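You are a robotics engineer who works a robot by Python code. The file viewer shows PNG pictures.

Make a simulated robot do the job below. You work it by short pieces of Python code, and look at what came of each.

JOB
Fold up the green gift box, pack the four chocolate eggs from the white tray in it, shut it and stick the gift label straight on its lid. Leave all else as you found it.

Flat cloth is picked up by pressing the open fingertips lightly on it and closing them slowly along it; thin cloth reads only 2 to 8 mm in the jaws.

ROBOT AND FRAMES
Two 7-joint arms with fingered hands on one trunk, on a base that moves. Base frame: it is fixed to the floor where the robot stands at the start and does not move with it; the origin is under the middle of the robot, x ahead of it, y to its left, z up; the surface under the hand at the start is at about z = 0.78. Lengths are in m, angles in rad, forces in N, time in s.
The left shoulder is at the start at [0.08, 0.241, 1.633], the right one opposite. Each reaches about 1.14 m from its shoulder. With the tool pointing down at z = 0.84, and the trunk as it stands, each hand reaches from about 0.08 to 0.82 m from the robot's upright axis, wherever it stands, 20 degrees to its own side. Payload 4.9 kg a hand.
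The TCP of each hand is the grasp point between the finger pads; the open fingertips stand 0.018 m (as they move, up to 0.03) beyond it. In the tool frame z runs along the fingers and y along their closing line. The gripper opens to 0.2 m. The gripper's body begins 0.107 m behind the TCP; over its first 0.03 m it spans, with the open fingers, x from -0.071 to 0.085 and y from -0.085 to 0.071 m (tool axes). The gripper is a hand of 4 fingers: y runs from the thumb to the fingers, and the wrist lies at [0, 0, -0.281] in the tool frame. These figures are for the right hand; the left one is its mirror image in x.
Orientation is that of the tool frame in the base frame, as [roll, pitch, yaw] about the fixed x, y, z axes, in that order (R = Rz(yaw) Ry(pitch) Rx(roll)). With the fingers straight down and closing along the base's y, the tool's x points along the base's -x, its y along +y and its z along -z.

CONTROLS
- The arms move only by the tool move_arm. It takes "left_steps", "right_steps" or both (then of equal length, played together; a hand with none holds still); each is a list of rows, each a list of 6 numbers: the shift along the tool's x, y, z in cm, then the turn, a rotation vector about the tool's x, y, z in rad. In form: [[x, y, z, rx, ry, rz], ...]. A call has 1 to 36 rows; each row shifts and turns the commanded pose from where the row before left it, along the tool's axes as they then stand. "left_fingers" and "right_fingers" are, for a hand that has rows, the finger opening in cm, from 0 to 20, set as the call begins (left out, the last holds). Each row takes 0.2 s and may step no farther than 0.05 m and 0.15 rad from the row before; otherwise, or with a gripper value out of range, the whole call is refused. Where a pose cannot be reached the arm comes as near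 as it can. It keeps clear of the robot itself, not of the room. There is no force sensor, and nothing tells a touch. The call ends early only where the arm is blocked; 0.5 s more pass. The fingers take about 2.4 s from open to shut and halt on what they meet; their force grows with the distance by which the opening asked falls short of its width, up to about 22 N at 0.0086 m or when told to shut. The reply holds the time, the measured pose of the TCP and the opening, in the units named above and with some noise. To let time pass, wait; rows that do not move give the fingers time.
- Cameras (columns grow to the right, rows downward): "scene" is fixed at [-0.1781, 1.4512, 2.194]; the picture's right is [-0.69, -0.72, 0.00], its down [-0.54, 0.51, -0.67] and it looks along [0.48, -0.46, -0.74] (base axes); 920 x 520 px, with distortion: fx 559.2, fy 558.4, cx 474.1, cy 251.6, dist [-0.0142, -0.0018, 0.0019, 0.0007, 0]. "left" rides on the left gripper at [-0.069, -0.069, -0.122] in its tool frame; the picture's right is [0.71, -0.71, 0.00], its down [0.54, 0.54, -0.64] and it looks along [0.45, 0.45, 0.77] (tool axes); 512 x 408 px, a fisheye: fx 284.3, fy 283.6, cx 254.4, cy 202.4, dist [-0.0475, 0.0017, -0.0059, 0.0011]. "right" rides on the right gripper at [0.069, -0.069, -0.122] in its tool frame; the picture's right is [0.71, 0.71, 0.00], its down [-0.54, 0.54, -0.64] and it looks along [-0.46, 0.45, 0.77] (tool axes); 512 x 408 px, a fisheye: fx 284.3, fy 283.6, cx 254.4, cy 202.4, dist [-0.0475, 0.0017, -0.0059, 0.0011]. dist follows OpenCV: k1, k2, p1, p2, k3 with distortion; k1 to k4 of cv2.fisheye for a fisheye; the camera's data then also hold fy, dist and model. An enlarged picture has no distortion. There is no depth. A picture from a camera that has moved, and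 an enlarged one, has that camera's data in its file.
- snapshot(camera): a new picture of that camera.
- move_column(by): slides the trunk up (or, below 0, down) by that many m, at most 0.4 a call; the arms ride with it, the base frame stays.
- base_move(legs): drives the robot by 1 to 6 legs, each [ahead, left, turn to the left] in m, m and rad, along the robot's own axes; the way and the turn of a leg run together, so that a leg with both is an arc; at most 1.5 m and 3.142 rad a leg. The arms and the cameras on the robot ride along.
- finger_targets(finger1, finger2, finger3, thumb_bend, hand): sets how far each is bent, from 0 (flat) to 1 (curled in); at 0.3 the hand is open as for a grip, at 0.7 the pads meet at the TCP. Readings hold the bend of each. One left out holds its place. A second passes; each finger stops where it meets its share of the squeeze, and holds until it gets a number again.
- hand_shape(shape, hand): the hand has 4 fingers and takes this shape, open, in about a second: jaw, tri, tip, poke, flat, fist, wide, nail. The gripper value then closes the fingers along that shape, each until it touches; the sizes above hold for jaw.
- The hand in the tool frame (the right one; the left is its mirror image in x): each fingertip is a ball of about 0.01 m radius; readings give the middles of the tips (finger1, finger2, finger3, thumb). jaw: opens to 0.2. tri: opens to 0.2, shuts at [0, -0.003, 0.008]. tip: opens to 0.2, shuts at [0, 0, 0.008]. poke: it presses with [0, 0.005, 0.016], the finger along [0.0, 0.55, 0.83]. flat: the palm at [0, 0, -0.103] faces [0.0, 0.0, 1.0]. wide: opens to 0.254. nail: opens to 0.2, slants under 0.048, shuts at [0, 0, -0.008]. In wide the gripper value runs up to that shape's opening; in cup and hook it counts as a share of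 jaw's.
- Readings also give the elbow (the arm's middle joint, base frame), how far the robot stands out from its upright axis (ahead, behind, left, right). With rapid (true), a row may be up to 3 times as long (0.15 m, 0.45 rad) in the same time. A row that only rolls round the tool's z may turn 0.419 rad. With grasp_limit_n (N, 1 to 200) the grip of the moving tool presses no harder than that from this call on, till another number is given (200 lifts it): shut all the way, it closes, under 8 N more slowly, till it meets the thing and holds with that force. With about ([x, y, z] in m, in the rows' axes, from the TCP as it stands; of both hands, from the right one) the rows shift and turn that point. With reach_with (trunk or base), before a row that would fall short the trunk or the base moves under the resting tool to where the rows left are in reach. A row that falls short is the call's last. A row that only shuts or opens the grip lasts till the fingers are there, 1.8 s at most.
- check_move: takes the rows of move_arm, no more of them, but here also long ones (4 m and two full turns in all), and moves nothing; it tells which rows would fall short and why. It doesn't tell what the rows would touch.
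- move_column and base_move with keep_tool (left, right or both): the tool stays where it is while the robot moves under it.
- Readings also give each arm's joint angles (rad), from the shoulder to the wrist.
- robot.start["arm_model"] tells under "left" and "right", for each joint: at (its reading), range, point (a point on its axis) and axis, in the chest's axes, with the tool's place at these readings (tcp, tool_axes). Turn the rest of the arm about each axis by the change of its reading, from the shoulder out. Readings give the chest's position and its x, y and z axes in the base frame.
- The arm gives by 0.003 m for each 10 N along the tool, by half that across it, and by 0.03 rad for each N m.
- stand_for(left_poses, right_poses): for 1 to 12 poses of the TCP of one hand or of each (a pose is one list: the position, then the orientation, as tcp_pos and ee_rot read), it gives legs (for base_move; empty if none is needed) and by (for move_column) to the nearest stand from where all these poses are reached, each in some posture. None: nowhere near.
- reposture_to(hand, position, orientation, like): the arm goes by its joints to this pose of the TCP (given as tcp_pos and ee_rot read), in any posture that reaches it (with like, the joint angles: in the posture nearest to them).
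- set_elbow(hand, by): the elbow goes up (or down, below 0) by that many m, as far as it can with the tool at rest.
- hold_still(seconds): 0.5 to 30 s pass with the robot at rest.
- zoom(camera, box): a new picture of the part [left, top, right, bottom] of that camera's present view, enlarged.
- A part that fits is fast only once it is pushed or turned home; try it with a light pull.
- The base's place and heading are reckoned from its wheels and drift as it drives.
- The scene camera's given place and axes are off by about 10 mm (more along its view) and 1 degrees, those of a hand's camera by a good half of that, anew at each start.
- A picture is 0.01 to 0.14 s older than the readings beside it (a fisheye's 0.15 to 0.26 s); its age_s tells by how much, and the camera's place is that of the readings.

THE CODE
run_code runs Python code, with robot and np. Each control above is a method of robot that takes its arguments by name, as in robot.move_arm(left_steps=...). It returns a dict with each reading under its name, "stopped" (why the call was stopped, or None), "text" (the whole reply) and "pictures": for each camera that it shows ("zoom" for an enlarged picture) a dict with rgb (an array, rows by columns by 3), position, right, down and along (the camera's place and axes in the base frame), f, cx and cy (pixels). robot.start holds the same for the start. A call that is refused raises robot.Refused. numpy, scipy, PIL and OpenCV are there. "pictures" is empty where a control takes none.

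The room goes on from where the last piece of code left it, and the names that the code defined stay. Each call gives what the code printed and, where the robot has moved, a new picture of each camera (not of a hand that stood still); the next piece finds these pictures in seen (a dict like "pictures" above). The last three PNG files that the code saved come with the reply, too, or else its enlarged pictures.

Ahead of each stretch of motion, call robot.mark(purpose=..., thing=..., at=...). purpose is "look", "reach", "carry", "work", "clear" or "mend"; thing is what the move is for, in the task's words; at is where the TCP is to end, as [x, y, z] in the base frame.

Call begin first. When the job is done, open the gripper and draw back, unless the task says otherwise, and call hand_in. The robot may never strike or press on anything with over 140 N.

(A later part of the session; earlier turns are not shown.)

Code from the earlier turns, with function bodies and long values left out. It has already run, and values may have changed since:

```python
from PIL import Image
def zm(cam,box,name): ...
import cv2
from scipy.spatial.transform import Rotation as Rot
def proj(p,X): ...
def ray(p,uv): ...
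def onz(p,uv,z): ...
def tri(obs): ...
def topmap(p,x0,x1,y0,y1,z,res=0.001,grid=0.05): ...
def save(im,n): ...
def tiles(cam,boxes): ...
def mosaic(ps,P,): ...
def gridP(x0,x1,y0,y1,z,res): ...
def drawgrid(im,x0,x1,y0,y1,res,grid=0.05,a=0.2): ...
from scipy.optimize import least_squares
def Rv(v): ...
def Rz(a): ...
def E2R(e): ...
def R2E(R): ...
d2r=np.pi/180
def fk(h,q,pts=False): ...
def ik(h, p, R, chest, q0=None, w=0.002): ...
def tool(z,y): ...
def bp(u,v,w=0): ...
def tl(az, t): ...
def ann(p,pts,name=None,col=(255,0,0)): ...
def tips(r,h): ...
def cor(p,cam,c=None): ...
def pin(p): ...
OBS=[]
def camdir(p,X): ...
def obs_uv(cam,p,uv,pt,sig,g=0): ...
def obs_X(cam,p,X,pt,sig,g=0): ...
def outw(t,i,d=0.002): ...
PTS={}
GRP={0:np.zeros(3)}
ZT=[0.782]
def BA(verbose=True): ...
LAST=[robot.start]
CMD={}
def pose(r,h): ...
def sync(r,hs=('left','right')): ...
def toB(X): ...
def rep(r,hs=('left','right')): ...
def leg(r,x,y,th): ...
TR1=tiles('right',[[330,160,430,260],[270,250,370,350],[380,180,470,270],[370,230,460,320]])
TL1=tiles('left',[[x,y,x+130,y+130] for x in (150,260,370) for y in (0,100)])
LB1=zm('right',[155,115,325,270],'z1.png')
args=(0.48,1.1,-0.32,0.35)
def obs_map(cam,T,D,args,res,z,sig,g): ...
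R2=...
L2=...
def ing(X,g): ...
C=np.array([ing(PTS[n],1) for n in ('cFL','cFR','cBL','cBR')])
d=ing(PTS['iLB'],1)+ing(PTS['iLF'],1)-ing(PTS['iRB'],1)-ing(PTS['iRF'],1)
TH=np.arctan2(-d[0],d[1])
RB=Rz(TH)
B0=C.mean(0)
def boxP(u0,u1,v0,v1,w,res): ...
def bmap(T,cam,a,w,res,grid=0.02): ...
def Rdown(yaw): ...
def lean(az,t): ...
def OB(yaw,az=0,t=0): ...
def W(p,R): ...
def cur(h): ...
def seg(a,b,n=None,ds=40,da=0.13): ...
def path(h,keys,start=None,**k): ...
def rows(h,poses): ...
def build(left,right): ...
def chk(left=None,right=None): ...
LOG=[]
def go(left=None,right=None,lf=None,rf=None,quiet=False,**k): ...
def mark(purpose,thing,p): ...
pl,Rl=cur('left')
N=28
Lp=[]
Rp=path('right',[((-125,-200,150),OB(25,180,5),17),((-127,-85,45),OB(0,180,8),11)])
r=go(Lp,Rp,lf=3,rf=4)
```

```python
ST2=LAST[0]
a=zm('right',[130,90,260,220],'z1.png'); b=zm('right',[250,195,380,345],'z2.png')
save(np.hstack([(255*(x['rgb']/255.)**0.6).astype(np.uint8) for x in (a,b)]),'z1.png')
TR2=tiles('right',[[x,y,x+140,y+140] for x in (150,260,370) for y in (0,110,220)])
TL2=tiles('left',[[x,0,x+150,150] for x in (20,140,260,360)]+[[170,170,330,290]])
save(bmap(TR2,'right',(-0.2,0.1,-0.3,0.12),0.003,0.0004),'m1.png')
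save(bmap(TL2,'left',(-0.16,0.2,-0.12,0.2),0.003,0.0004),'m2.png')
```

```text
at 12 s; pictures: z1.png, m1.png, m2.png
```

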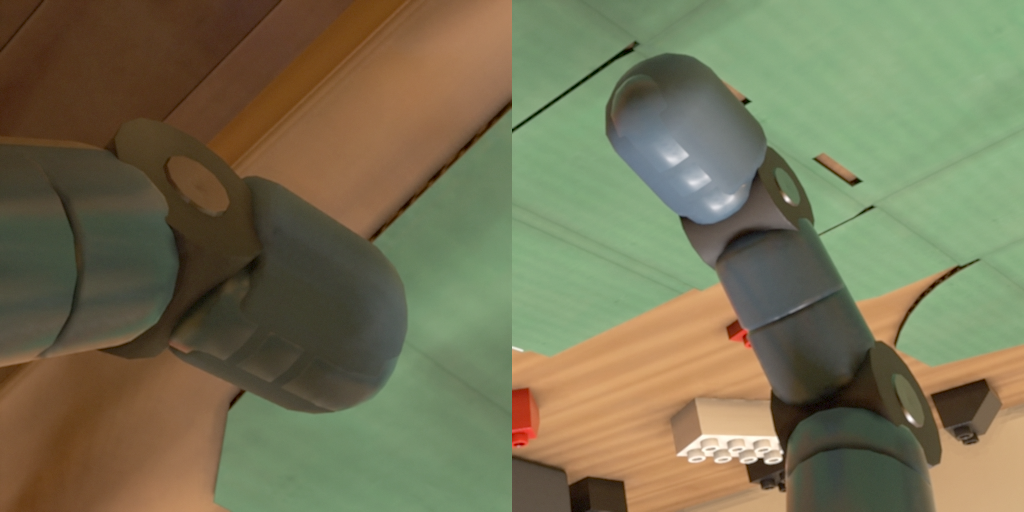

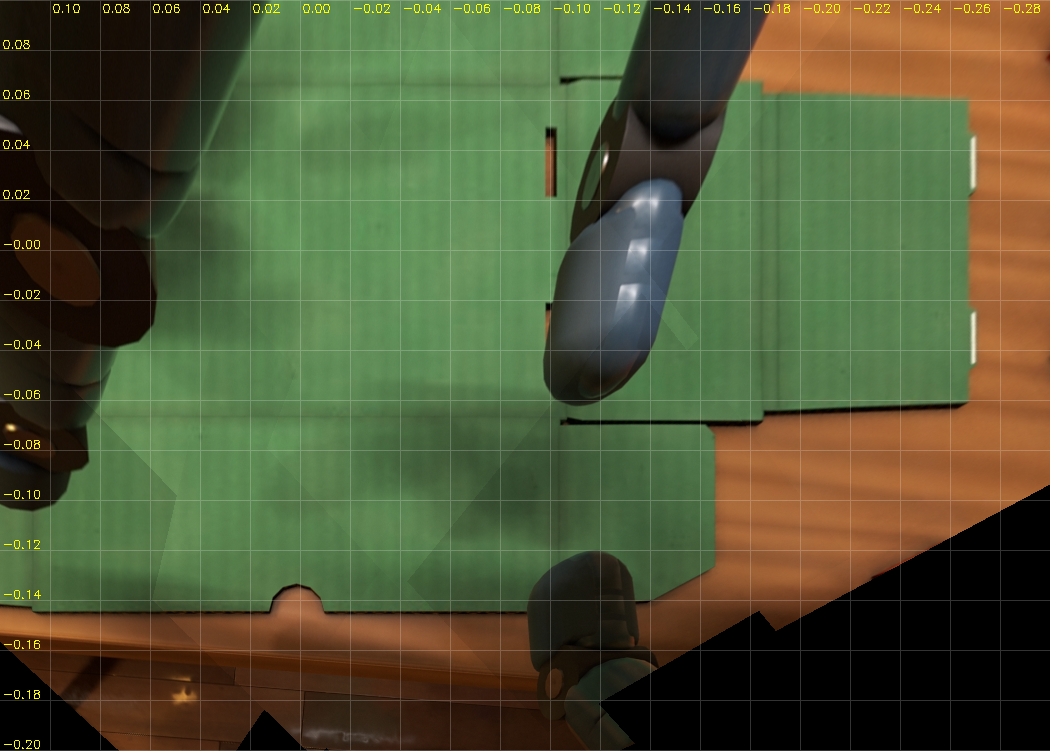

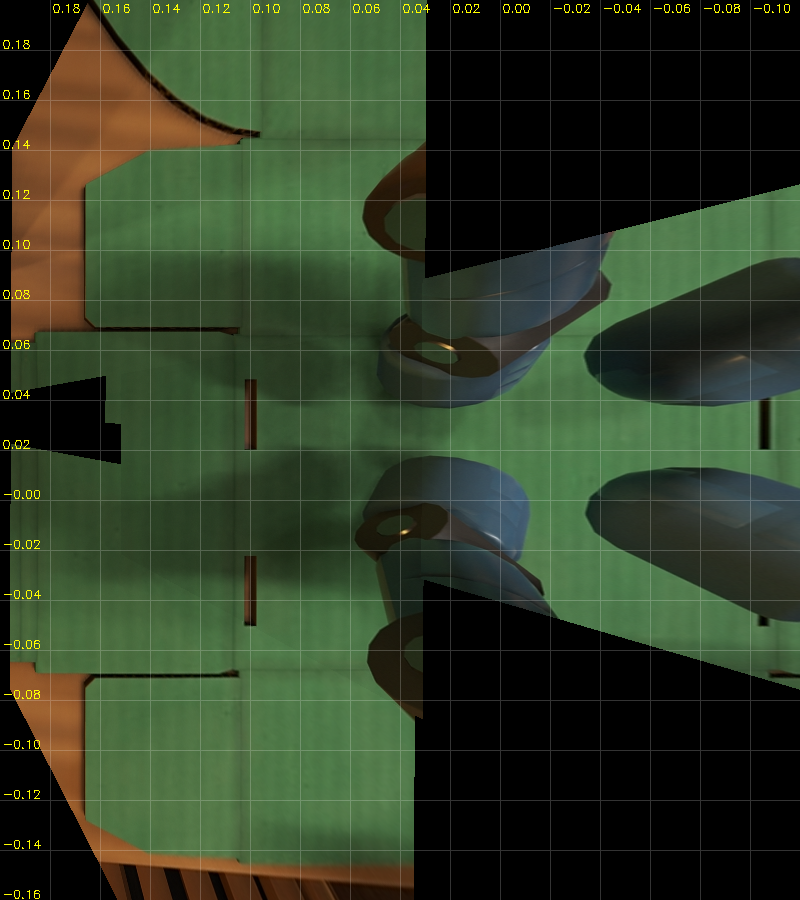

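```python
r=robot.finger_targets(finger1=1.0,hand='right'); rep(r,['right']); print(r['right_fingertips'])
```

```text
t 13.5 stopped None base [0.1674, -0.1553, 0.238] chest z 1.5522
  right tcpB [-128.9  -85.9   47.7] err [-1.9 -0.9  2.7] [ 2.  4. -1.] w 0.1035 fingers [0.27, 0.67, 0.0, 0.57]
    tipsB [[-128.1, 28.4, 40.3], [-100.4, -85.7, 59.5], [-131.7, -232.4, 60.3], [-158.4, -86.4, 50.7]] q [0.284, -0.302, -0.609, 1.897, -0.209, -1.511, 0.298]
[[0.1142, -0.0003, 0.0077], [0.0002, 0.0299, -0.0078], [-0.1465, -0.0008, -0.0131], [-0.0006, -0.0288, -0.007]]
at 13 s; pictures: scene, right
```

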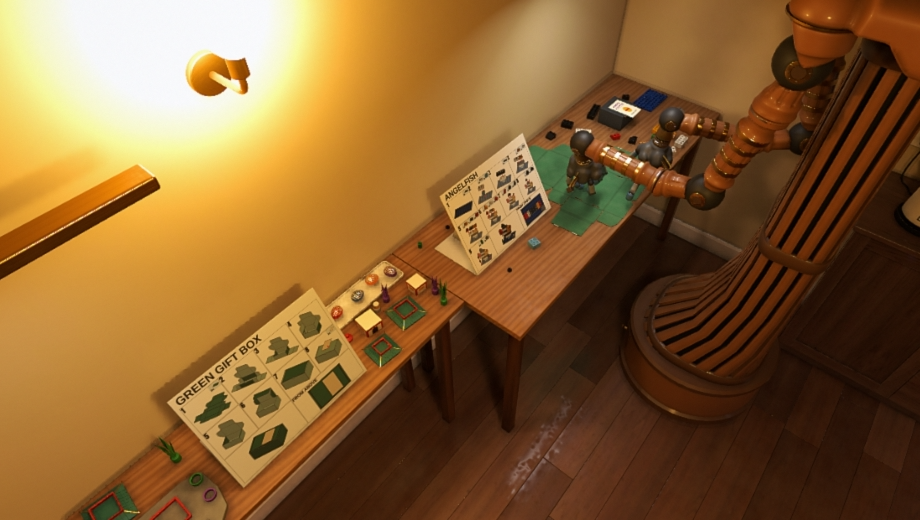

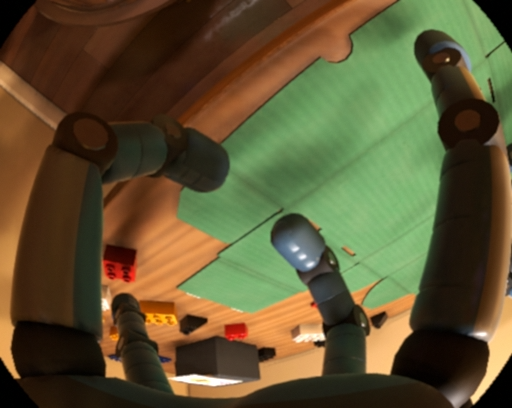

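```python
r=robot.snapshot(camera='right'); print(r['text'])
```

```text
taken
at 13 s; pictures: none, as the robot has not moved
```

```python
mark('reach','green gift box: hold the floor panel',(38,60,22))
p,R=cur('left')
r=go(left=path('left',[((p+[8,5,-20]),R,2),((p+[8,5,-27.5]),R,2)]))
rep(r,['right']); print(r['right_fingertips'],r['left_fingertips'])
```

```text
t 14.8 stopped None base [0.1674, -0.1552, 0.238] chest z 1.5524
  left tcpB [38.8 62.  28.6] err [0.8 2.  6.1] [ 1. -3. -4.] w 0.0311 jaw [0.65, 0.64, 0.64, 0.64]
    tipsB [[22.0, 72.9, 15.9], [20.7, 42.9, 28.2], [56.4, 42.9, 28.8], [53.7, 73.8, 16.3]] q [0.065, 0.141, -0.169, 1.405, 0.457, -1.503, -2.286]
t 14.8 stopped None base [0.1674, -0.1552, 0.238] chest z 1.5524
  right tcpB [-129.1  -85.8   47.6] err [-2.1 -0.8  2.6] [ 1.  1. -2.] w 0.057 fingers [0.48, 0.67, 0.0, 0.57]
    tipsB [[-127.2, -25.6, 30.6], [-100.6, -85.7, 59.5], [-132.0, -232.3, 60.3], [-158.6, -86.4, 50.6]] q [0.284, -0.302, -0.609, 1.895, -0.209, -1.511, 0.298]
[[0.0602, -0.0006, 0.0171], [0.0002, 0.0299, -0.0078], [-0.1465, -0.0008, -0.0131], [-0.0006, -0.0288, -0.007]] [[-0.0226, 0.0012, 0.0069], [-0.0005, 0.0249, 0.0084], [0.0248, -0.0003, 0.0079], [-0.0008, -0.0218, 0.0062]]
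at 15 s; pictures: scene, right, left
```

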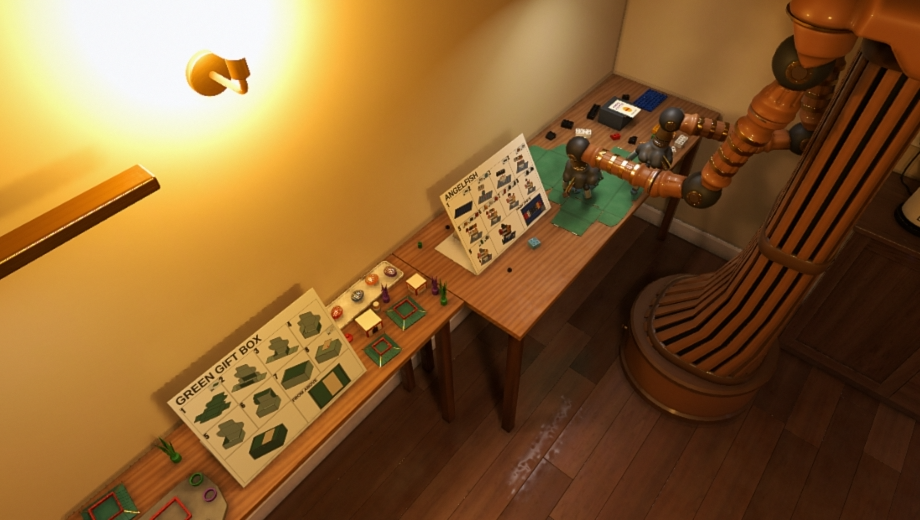

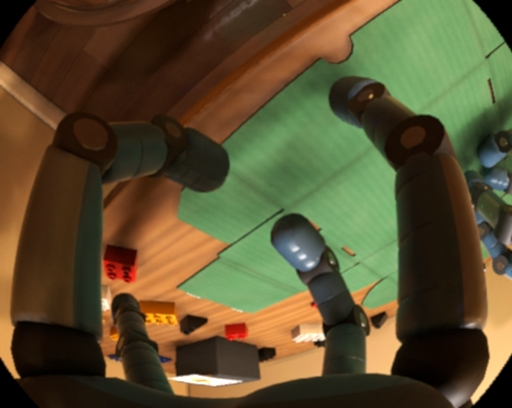

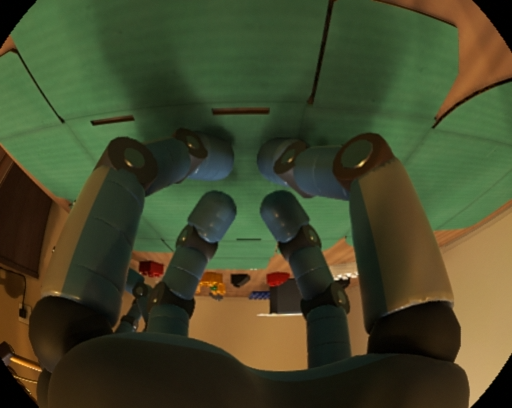

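```python
FD=[]
r=robot.hold_still(seconds=1.6); print(r['right_bend'],r['right_fingertips'])
r=robot.hold_still(seconds=0.6); print(r['right_bend'],r['right_fingertips'])
r=robot.hold_still(seconds=0.6); print(r['right_bend'],r['right_fingertips']); rep(r)
```

```text
[0.76, 0.67, 0.0, 0.54] [[0.0007, -0.0005, -0.004], [0.0002, 0.0299, -0.0078], [-0.1465, -0.0008, -0.0131], [-0.0004, -0.0307, -0.008]]
[0.84, 0.67, 0.0, 0.54] [[-0.0149, 0.0007, -0.0201], [0.0002, 0.0299, -0.0078], [-0.1465, -0.0008, -0.0131], [-0.0004, -0.0307, -0.008]]
[0.92, 0.67, 0.0, 0.54] [[-0.0273, 0.0001, -0.038], [0.0002, 0.0299, -0.0078], [-0.1465, -0.0008, -0.0131], [-0.0004, -0.0307, -0.008]]
t 17.6 stopped None base [0.1674, -0.1553, 0.238] chest z 1.552
  left tcpB [37.6 61.4 29.7] err [-0.4  1.4  7.2] [ 3. -2. -3.] w 0.0301 jaw [0.64, 0.64, 0.64, 0.64]
    tipsB [[21.4, 74.4, 14.4], [19.6, 42.3, 29.3], [55.3, 42.4, 29.8], [54.0, 73.5, 17.1]] q [0.065, 0.14, -0.171, 1.408, 0.457, -1.506, -2.281]
  right tcpB [-129.4  -86.1   48. ] err [-2.4 -1.1  3. ] [ 1.  1. -2.] w 0.0345 fingers [0.92, 0.67, 0.0, 0.54]
    tipsB [[-134.6, -113.4, 85.6], [-100.9, -85.9, 59.9], [-132.3, -232.6, 60.7], [-160.9, -86.4, 51.7]] q [0.284, -0.3, -0.609, 1.895, -0.209, -1.511, 0.298]
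at 18 s; pictures: scene, right
```

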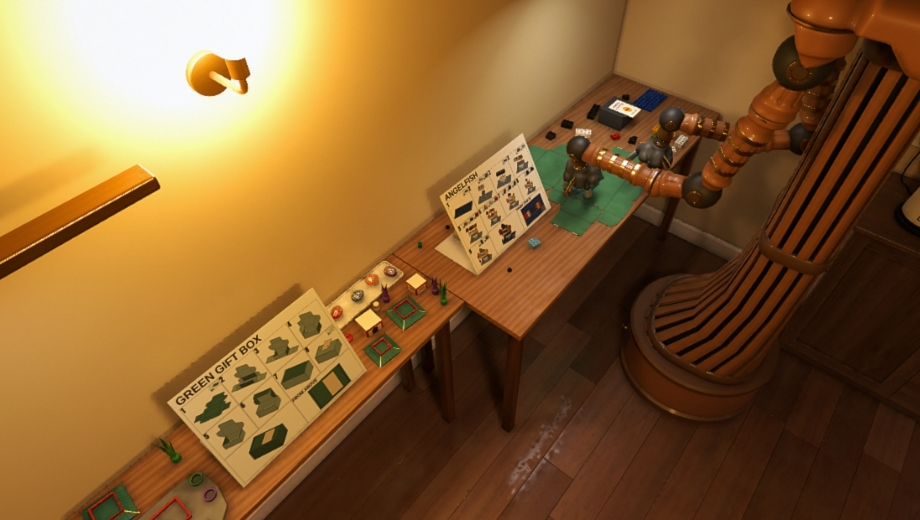

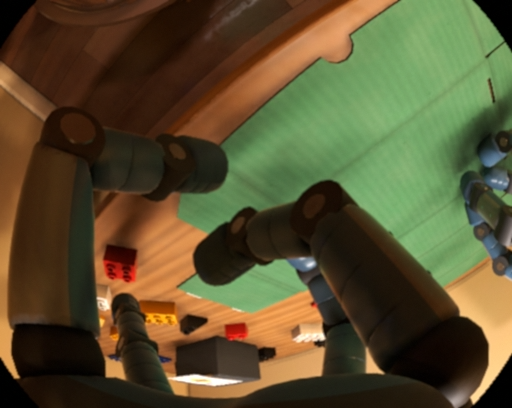

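```python
def inplane(r,h,p,uv,ax,off):
    t,R=pose(r,h); pc=cor(p,h); o=R.T@(pc['position']-t); d=R.T@ray(pc,uv)[0]
    return (o+d*(off-o[ax])/d[ax])*1000
r=LAST[0]; p=seen['right']
for n,uv in (('PIP',(78,129)),('DIP',(174,154))): print('thumb now',n,inplane(r,'right',p,uv,0,0.012).round(1))
for n,uv in (('PIP',(91,133)),('DIP',(171,130))): print('thumb before',n,inplane(r,'right',p,uv,0,0.012).round(1))
for n,uv in (('PIP',(316,203)),('DIP',(237,225))): print('f1 .92',n,inplane(r,'right',p,uv,1,-0.012).round(1))
for n,uv in (('PIP',(360,316)),('DIP',(329,258))): print('f2 nail',n,inplane(r,'right',p,uv,0,0.012).round(1))
for n,uv in (('PIP',(416,135)),('DIP',(366,94))): print('f1 .48',n,inplane(r,'right',p,uv,1,-0.012).round(1))
for n,uv in (('PIP',(491,116)),('DIP',(484,48))): print('f1 0',n,inplane(r,'right',p,uv,1,-0.012).round(1))
for n,uv in (('PIP',(465,119)),('DIP',(434,63))): print('f1 .3',n,inplane(r,'right',p,uv,1,-0.012).round(1))
for n,uv in (('PIP',(46,118)),('DIP',(73,61))): print('th .3',n,inplane(r,'right',p,uv,0,0.012).round(1))
for n,uv in (('PIP',(129,153)),('DIP',(189,139))): print('left f1 .64',n,inplane(r,'left',seen['left'] if 'left' in seen else LOG[-1]['pictures']['left'],uv,1,-0.012).round(1))
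a=zm('right',[30,80,240,230],'z1.png')
```

```text
thumb now PIP [ 12.  -82.7 -51.1]
thumb now DIP [ 12.  -51.1 -29.8]
thumb before PIP [ 12.  -78.7 -48.8]
thumb before DIP [ 12.  -56.7 -17.2]
f1 .92 PIP [ 41.6 -12.  -48.7]
f1 .92 DIP [  4.  -12.  -31.4]
f2 nail PIP [ 12.   74.7 -48.2]
f2 nail DIP [ 12.   49.4 -18.7]
f1 .48 PIP [ 79.8 -12.  -50.2]
f1 .48 DIP [ 77.8 -12.   -9.5]
f1 0 PIP [101.4 -12.  -63.5]
f1 0 DIP [128.4 -12.  -35.8]
f1 .3 PIP [ 94.8 -12.  -57.8]
f1 .3 DIP [108.2 -12.  -22.9]
th .3 PIP [ 12.  -92.8 -56.3]
th .3 DIP [  12.  -108.1  -22.1]
left f1 .64 PIP [-65.9 -12.  -47.3]
left f1 .64 DIP [-47.8 -12.  -14.4]
at 18 s; pictures: z1.png
```

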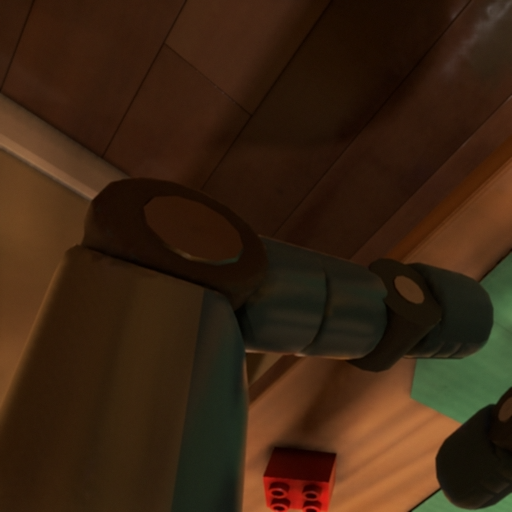

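```python
mark('reach','green gift box: front wall edge',(-125,-62,8))
p,R=cur('right')
r=go(right=path('right',[(p+[4,24,-20],R,2),(p+[4,24,-34],R,1),(p+[4,24,-39.5],R,2)])); print(r['right_fingertips'])
a=zm('right',[130,90,260,220],'z1.png'); b=zm('left',[90,220,210,340],'z2.png')
save(np.hstack([(255*(x['rgb']/255.)**0.6).astype(np.uint8) for x in (a,b)]),'z1.png')
a=zm('scene',[590,150,690,230],'z2.png')
```

```text
t 19.1 stopped None base [0.1674, -0.1553, 0.238] chest z 1.552
  right tcpB [-125.3  -59.6    6.3] err [-2.3  1.4  0.8] [ 1.  1. -2.] w 0.0471 fingers [1.0, 0.67, 0.0, 0.55]
    tipsB [[-133.4, -85.4, 61.7], [-96.7, -59.5, 18.2], [-128.2, -206.1, 19.0], [-156.8, -59.9, 10.0]] q [0.278, -0.255, -0.658, 1.759, -0.204, -1.428, 0.38]
[[-0.0258, -0.0003, -0.056], [0.0002, 0.0299, -0.0078], [-0.1465, -0.0008, -0.0131], [-0.0004, -0.0307, -0.008]]
at 19 s; pictures: scene, right, z1.png, z2.png
```

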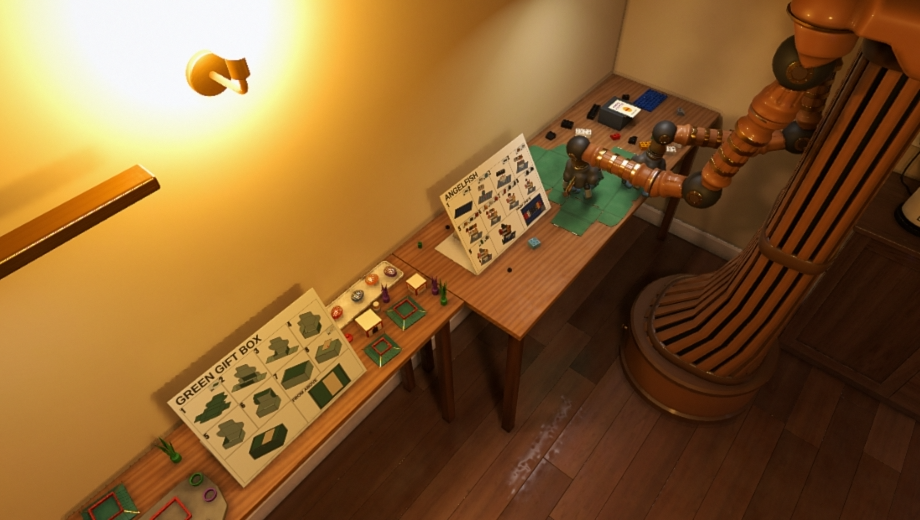

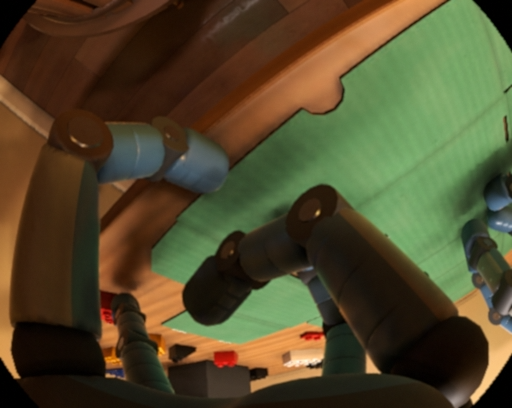

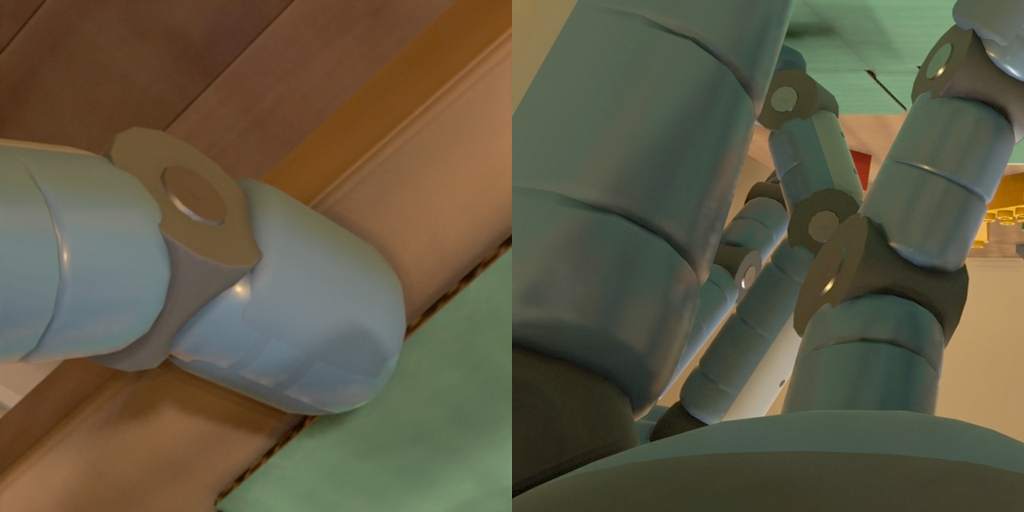

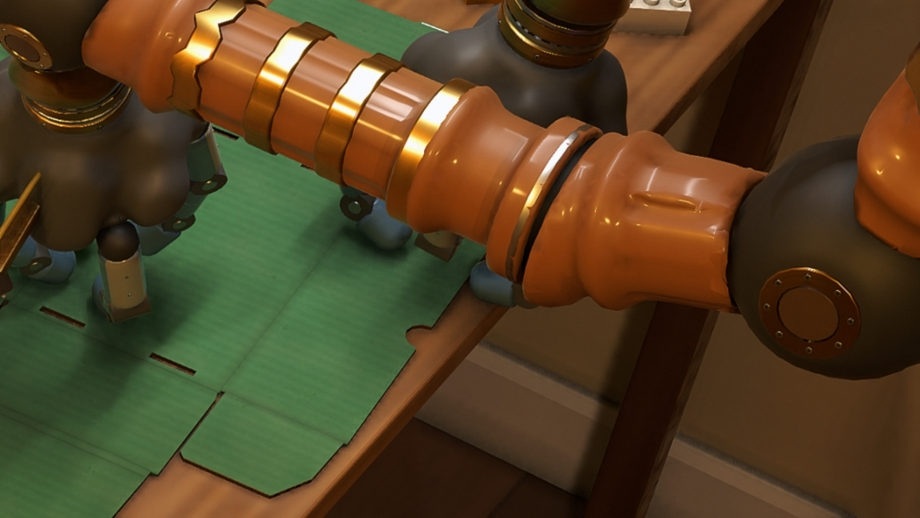

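```python
p,R=cur('right')
r=go(right=path('right',[(p+[0,0,-2.5],R,2)])); print(r['right_fingertips'])
a=zm('right',[130,90,260,220],'z1.png')
```

```text
t 19.7 stopped None base [0.1673, -0.1553, 0.238] chest z 1.5521
  right tcpB [-125.6  -60.4    5.1] err [-2.6  0.6  2.1] [ 1.  3. -2.] w 0.0471 fingers [1.0, 0.67, 0.0, 0.56]
    tipsB [[-133.4, -87.1, 61.3], [-97.0, -60.2, 16.9], [-128.4, -206.9, 17.8], [-155.6, -59.6, 9.9]] q [0.278, -0.255, -0.658, 1.756, -0.202, -1.426, 0.38]
[[-0.0267, -0.0001, -0.0568], [0.0002, 0.0299, -0.0078], [-0.1465, -0.0008, -0.0131], [0.0007, -0.0291, -0.0088]]
at 20 s; pictures: scene, z1.png
```

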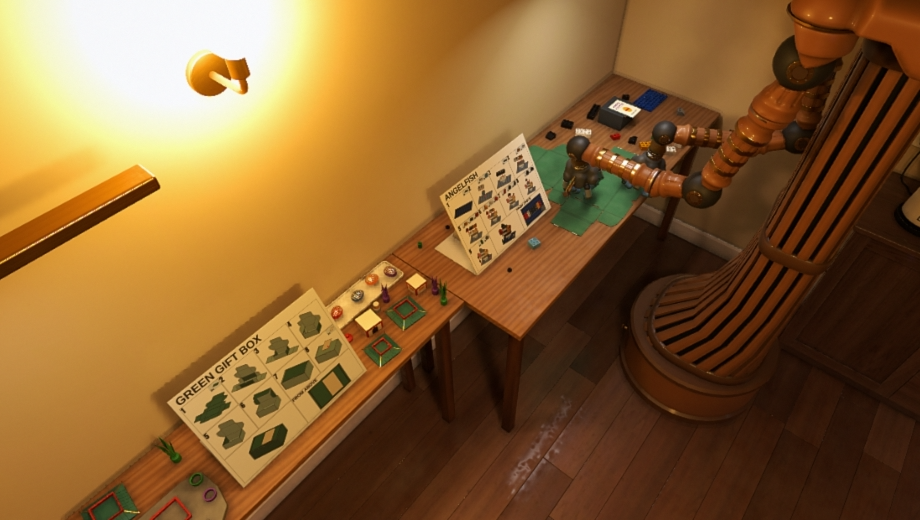

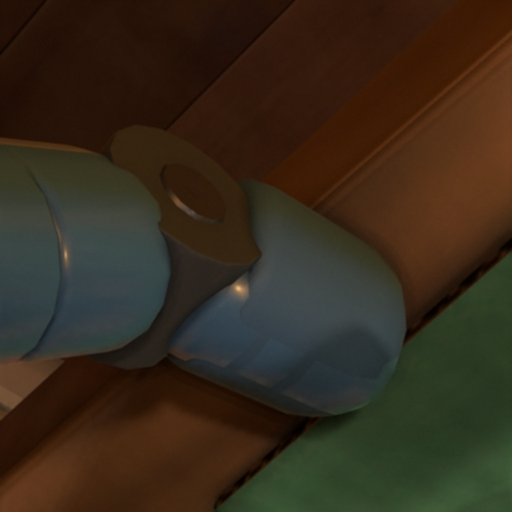

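```python
mark('work','green gift box: lift the front wall',(-114,-61,5))
p,R=cur('right')
r=go(right=path('right',[(p+[11,0,0],R,4)])); print(r['right_fingertips']); rep(r,['left'])
a=zm('right',[130,90,260,220],'z1.png'); b=zm('right',[260,30,400,170],'z2.png')
save(np.hstack([(255*(x['rgb']/255.)**0.7).astype(np.uint8) for x in (a,b)]),'z1.png')
a=zm('scene',[590,150,690,230],'z2.png')
```

```text
t 21.1 stopped None base [0.1673, -0.1553, 0.238] chest z 1.5509
  right tcpB [-116.1  -60.8    5.9] err [-4.1  0.2  2.9] [-1.  7. -1.] w 0.0482 fingers [1.0, 0.67, 0.0, 0.54]
    tipsB [[-123.8, -87.5, 62.2], [-87.5, -60.6, 17.6], [-118.8, -207.3, 18.9], [-148.6, -60.9, 10.9]] q [0.279, -0.229, -0.667, 1.74, -0.192, -1.435, 0.386]
[[-0.0267, -0.0001, -0.0568], [0.0002, 0.0299, -0.0078], [-0.1465, -0.0008, -0.0131], [-0.0001, -0.0315, -0.0092]]
t 21.1 stopped None base [0.1673, -0.1553, 0.238] chest z 1.5509
  left tcpB [37.5 61.4 29.4] err [-0.5  1.4  6.9] [ 2. -6. -4.] w 0.0309 jaw [0.64, 0.64, 0.64, 0.64]
    tipsB [[20.4, 74.5, 14.3], [19.4, 42.3, 28.9], [55.1, 42.3, 29.6], [54.7, 73.9, 15.1]] q [0.065, 0.141, -0.169, 1.407, 0.457, -1.504, -2.285]
at 21 s; pictures: scene, right, z1.png, z2.png
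```

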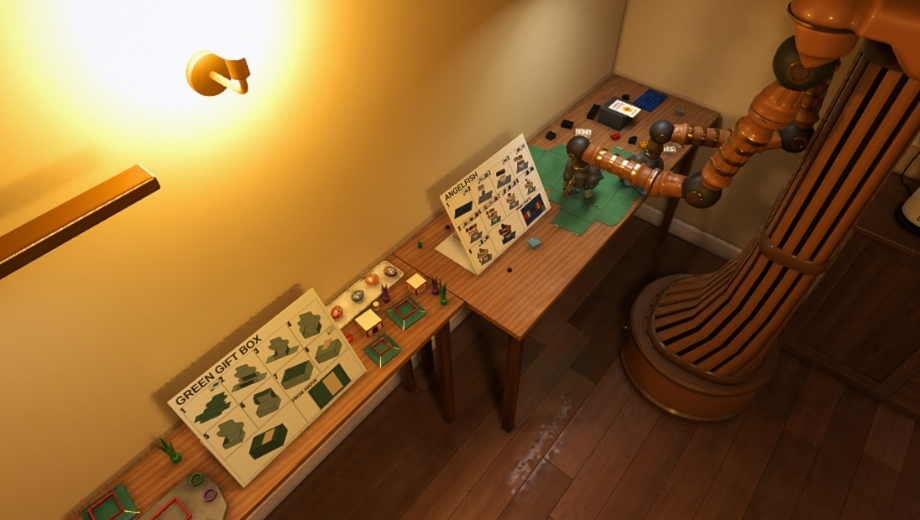

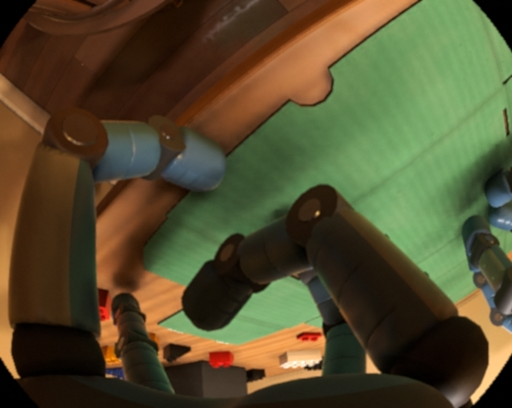

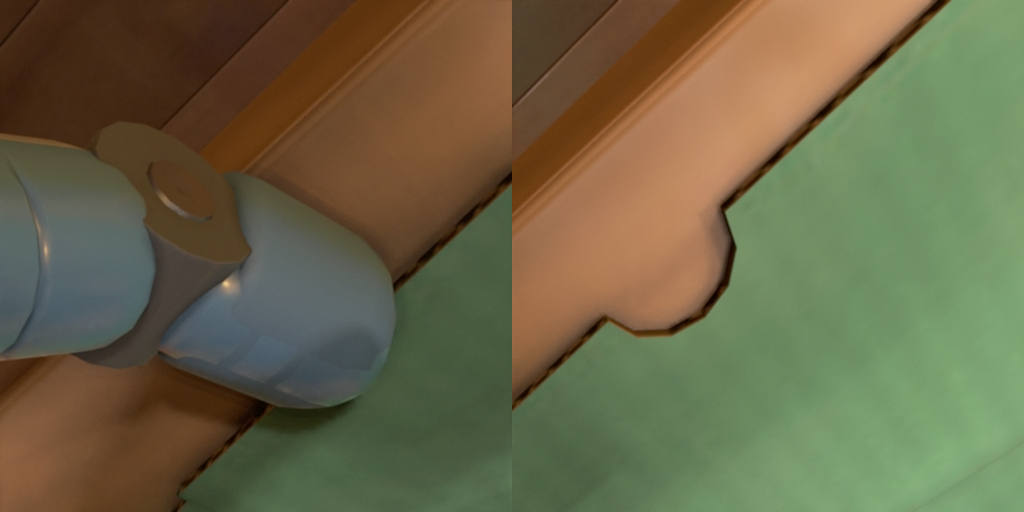

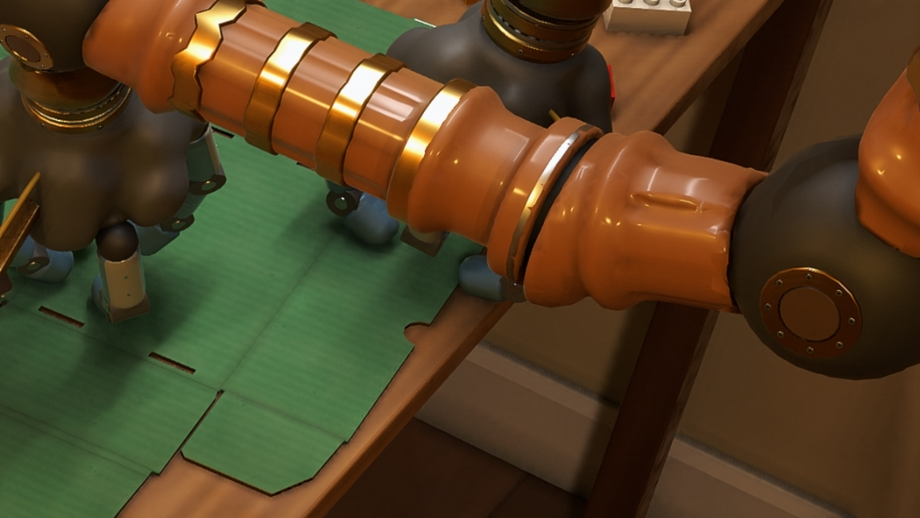

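```python
p,R=cur('right')
r=go(right=path('right',[(p+[1,0,5],R,3),(p+[2.5,0,11],R,2),(p+[4.5,0,18],R,2)])); print(r['right_fingertips'])
a=zm('right',[130,90,260,220],'z1.png'); b=zm('right',[260,30,400,170],'z2.png')
save(np.hstack([(255*(x['rgb']/255.)**0.7).astype(np.uint8) for x in (a,b)]),'z1.png')
a=zm('scene',[590,150,690,230],'z2.png')
```

```text
t 22.9 stopped None base [0.1674, -0.1552, 0.238] chest z 1.5524
  right tcpB [-108.1  -60.9   22.4] err [-0.6  0.1  1.4] [-3. -2. -1.] w 0.0482 fingers [1.0, 0.67, 0.0, 0.55]
    tipsB [[-116.3, -87.5, 78.7], [-79.6, -60.7, 34.3], [-110.9, -207.4, 35.7], [-138.9, -60.7, 25.4]] q [0.276, -0.222, -0.668, 1.775, -0.19, -1.468, 0.386]
[[-0.0267, -0.0001, -0.0568], [0.0002, 0.0299, -0.0078], [-0.1465, -0.0008, -0.0131], [0.0002, -0.03, -0.0073]]
at 23 s; pictures: scene, right, z1.png, z2.png
```

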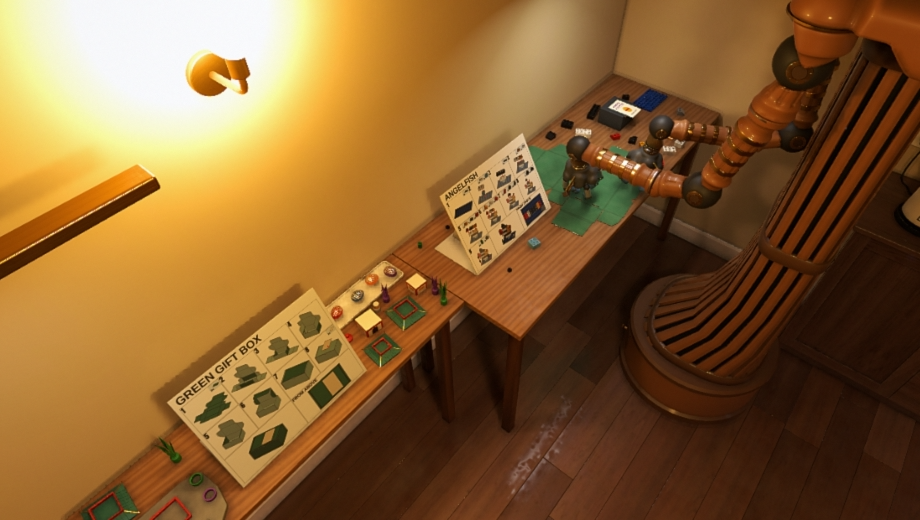

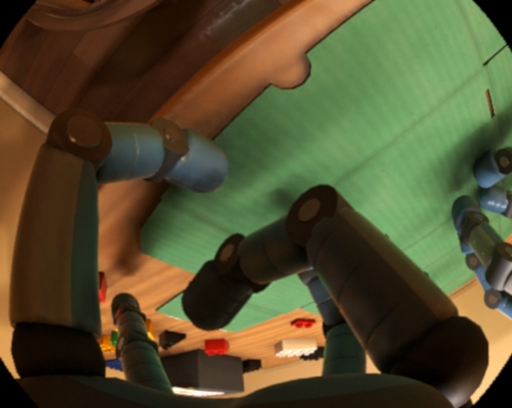

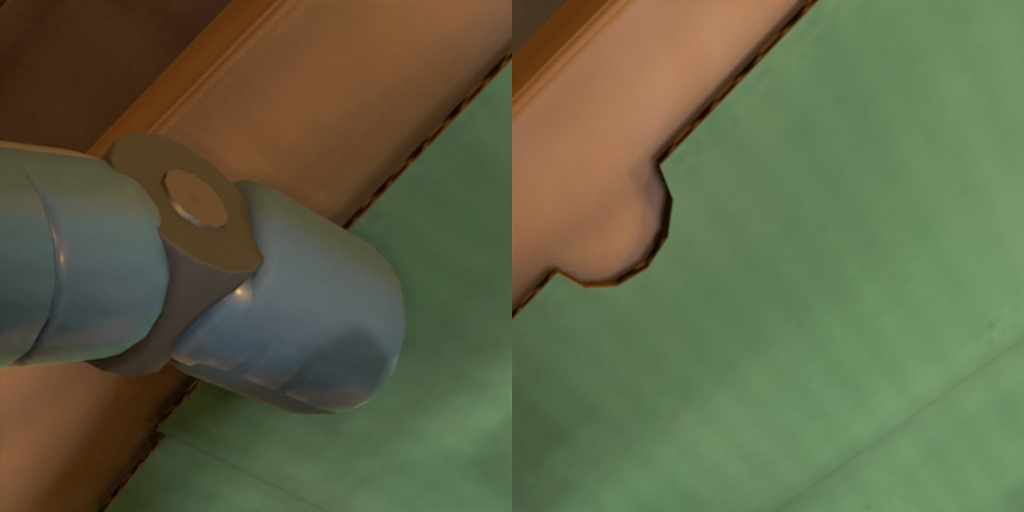

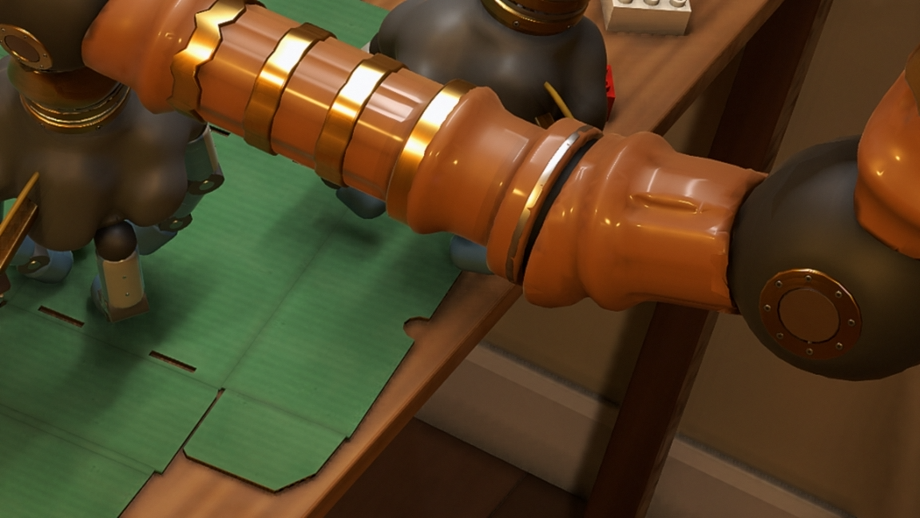

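```python
def mir(P): return [(u,-v) for u,v in P]
ear=[(70,105),(70,163),(74,167),(126,167),(139.5,142),(141.5,105)]
flap=[(147.5,97.5),(148.5,108),(152,120),(159,131),(175,147),(202,166.5),(243,166.5),(269,97.5)]
PAN={ # name: (parent, hinge point, hinge axis, polygon)
'base':(None,None,None,[(-66.5,-108),(-66.5,108),(66.5,108),(66.5,-108)]),
'front':('base',(-66.5,0),(0,1),[(-66.5,-105),(-66.5,105),(-143.5,105),(-143.5,11),(-136,7.5),(-133,0),(-136,-7.5),(-143.5,-11),(-143.5,-105)]),
'back':('base',(66.5,0),(0,-1),[(66.5,-105),(66.5,105),(144.5,105),(144.5,-105)]),
'lid':('back',(144.5,0),(0,-1),[(144.5,-97.5),(144.5,97.5),(276,97.5),(276,-97.5)]),
'tuck':('lid',(276,0),(0,-1),[(276,-93),(276,93),(328,93),(338,90),(345,83),(348,73),(348,-73),(345,-83),(338,-90),(328,-93)])}
for s,n in ((1,'L'),(-1,'R')):
    m=(lambda P:P) if s==1 else mir
    PAN['eF'+n]=('front',(0,105*s),(s,0),m([(-u,v) for u,v in ear]))
    PAN['eB'+n]=('back',(0,105*s),(s,0),m(ear))
    PAN['d'+n]=('lid',(0,97.5*s),(s,0),m(flap))
    PAN['o'+n]=('base',(0,108*s),(s,0),m([(-67.5,108),(-67.5,186.5),(67.5,186.5),(67.5,108)]))
    PAN['s'+n]=('o'+n,(0,186.5*s),(s,0),m([(-63.5,186.5),(-63.5,193),(63.5,193),(63.5,186.5)]))
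    PAN['i'+n]=('s'+n,(0,193*s),(s,0),m([(-63.5,193),(-60.5,269),(-47,269),(-45,272),(-25,272),(-23,269),(23,269),(25,272),(45,272),(47,269),(60.5,269),(63.5,193)]))
BX={k:0.0 for k in PAN if k!='base'}; BX.update(u=0.,v=0.,yaw=0.,w=0.,pitch=0.,roll=0.)
def frames(S):
    F={'base':(Rz(S['yaw']*d2r)@Rv([0,S['pitch']*d2r,0])@Rv([S['roll']*d2r,0,0]),np.array([S['u'],S['v'],1.5+S['w']]))}
    for k,(par,hp,ax,_) in PAN.items():
        if par is None: continue
        R0,t0=F[par]; Rr=Rv(np.array([ax[0],ax[1],0.])*S[k]*d2r); hp=np.array([hp[0],hp[1],0.])
        F[k]=(R0@Rr,t0+R0@(hp-Rr@hp))
    return F
def PP(k,u,v,n=0.,S=None,F=None):
    R,t=(F or frames(S or BX))[k]; return R@np.array([u,v,n])+t
def Wp(P): return B0+(np.array(P,float)/1000)@RB.T
def overlay(p,cam,S=None,gam=0.75,only=None,n=None):
    S=S or BX; F=frames(S); pc=cor(p,cam); im=np.ascontiguousarray((255*(p['rgb']/255.)**gam).astype(np.uint8)); camB=toB(pc['position'])*1000
    for k,(par,hp,ax,poly) in PAN.items():
        if only and k not in only: continue
        R,t=F[k]; c=R@np.r_[np.mean(poly,0),0]+t; sn=1.5*np.sign((camB-c)@R[:,2])
        Q=np.array([(u,v,sn) for u,v in poly+poly[:1]])@R.T+t
        Q=np.concatenate([a+(b-a)*np.linspace(0,1,8)[:,None] for a,b in zip(Q[:-1],Q[1:])])
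        uv=proj(pc,Wp(Q)); ok=np.abs(uv).max(1)<5000
        for a,b,o1,o2 in zip(uv[:-1],uv[1:],ok[:-1],ok[1:]):
            if o1 and o2: cv2.line(im,tuple((a*16).astype(int)),tuple((b*16).astype(int)),(255,40,200),1,cv2.LINE_AA,4)
    return im
def fit(obs,free,S=None,prior=None,verbose=True):
    # obs: (cam,pic,uv,panel,(u,v,n))
    S=dict(S or BX); O=[(cor(p,cam),uv,k,q) for cam,p,uv,k,q in obs]; O=[(toB(pc['position'])*1000,RB.T@ray(pc,uv)[0],k,q) for pc,uv,k,q in O]
    x0=np.array([S[k] for k in free])
    def f(x):
        S.update(zip(free,x)); F=frames(S)
        return np.r_[np.concatenate([np.cross(PP(k,*q,F=F)-o,d) for o,d,k,q in O]),0.002*(x-x0)]
    s=least_squares(f,x0); res=f(s.x)[:3*len(O)].reshape(-1,3)
    if verbose: print({k:round(float(S[k]),1) for k in free},'res',np.linalg.norm(res,axis=1).round(1))
    return S
TR3=tiles('right',[[120,60,330,270],[250,0,460,210]])
sc=zm('scene',[545,160,655,240],'z0.png')
save(overlay(sc,'scene'),'z1.png'); save(np.hstack([overlay(p,'right') for p in TR3]),'z2.png')
TL3=tiles('left',[[20,20,220,220],[200,0,400,200]]); save(np.hstack([overlay(p,'left') for p in TL3]),'z3.png')
```

```text
at 23 s; pictures: z1.png, z2.png, z3.png
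```

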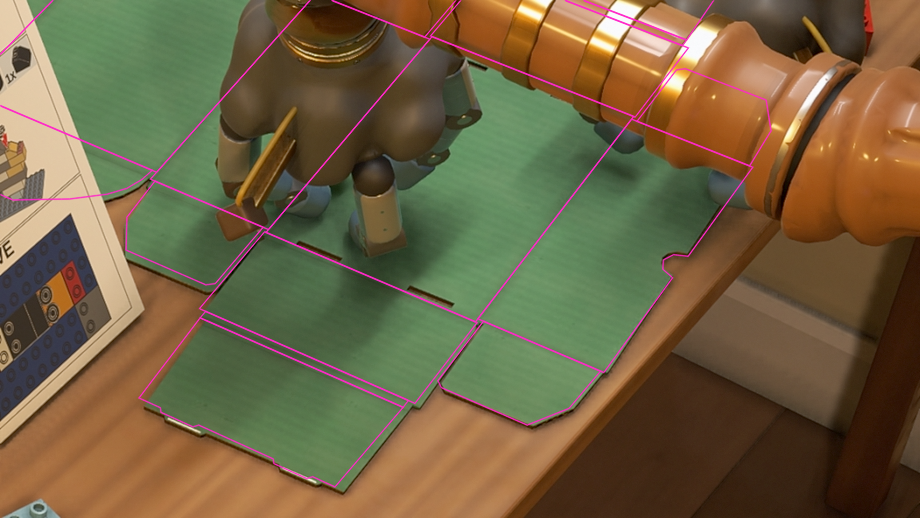

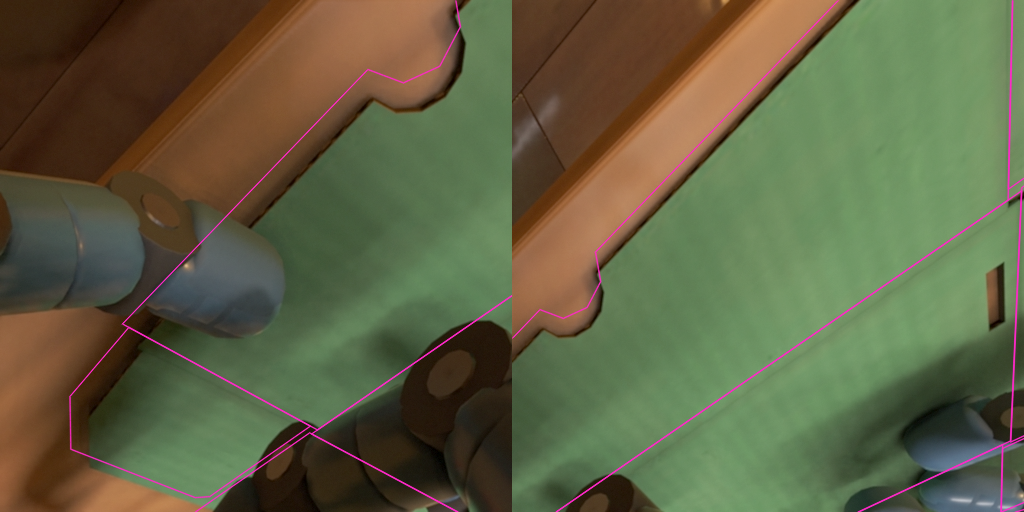

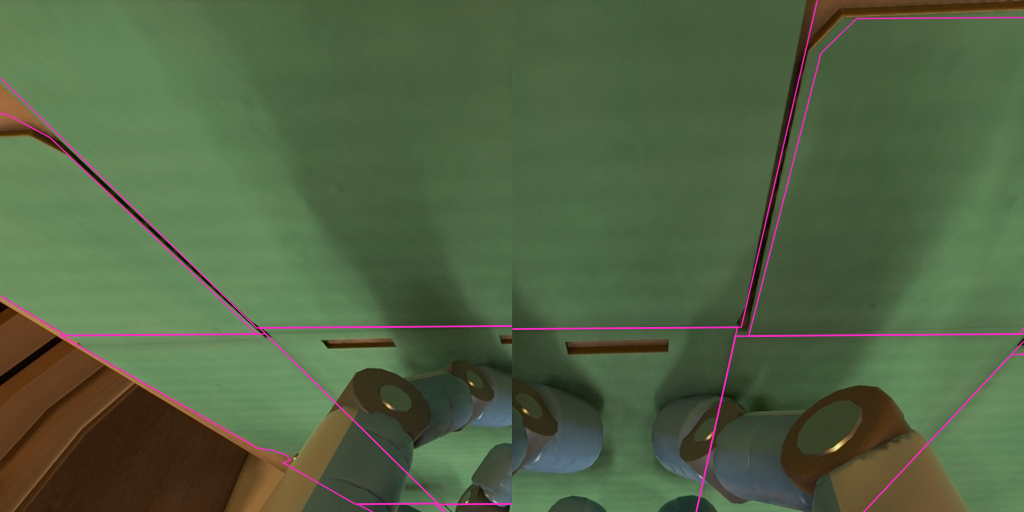

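```python
_cor=cor
SG=[GRP[1].copy()]
def cor(p,cam,c=None):
    q=_cor(p,cam,c)
    if cam=='scene' and c is None:
        G=SG[0]; Rg=Rz(G[2]); q['position']=Rg@(q['position']-[0.7,0,0])+[0.7+G[0],G[1],0]
        for k in ('right','down','along'): q[k]=Rg@q[k]
    return q
T=1.5
O=[('scene',sc,(319,251),'base',(35,102,T)),('scene',sc,(430,296),'base',(-35,102,T)),('scene',sc,(144,406),'iL',(60.5,269,T)),('scene',sc,(343,490),'iL',(-60.5,269,T)),
('scene',sc,(532,427),'eFL',(-126,167,T)),('right',TR3[0],(372,99),'front',(-143.5,-11,T)),('right',TR3[0],(139,352),'front',(-143.5,-105,T)),('right',TR3[1],(90,263),'front',(-143.5,11,T)),
('right',TR3[1],(484,296),'base',(-35,102,T)),('left',TL3[0],(359,344),'base',(-35,102,T)),('left',TL3[1],(105,347),'base',(35,102,T))]
BX=fit(O,['u','v','yaw','front'])
save(overlay(sc,'scene'),'z1.png'); save(np.hstack([overlay(p,'right') for p in TR3]),'z2.png')
a=zm('scene',[585,195,645,240],'z3.png')
```

```text
{'u': 3.5, 'v': 0.1, 'yaw': 1.4, 'front': 2.0} res [0.9 0.8 0.8 1.5 1.5 0.6 2.  3.1 1.4 1.5 1.3]
at 23 s; pictures: z1.png, z2.png, z3.png
```

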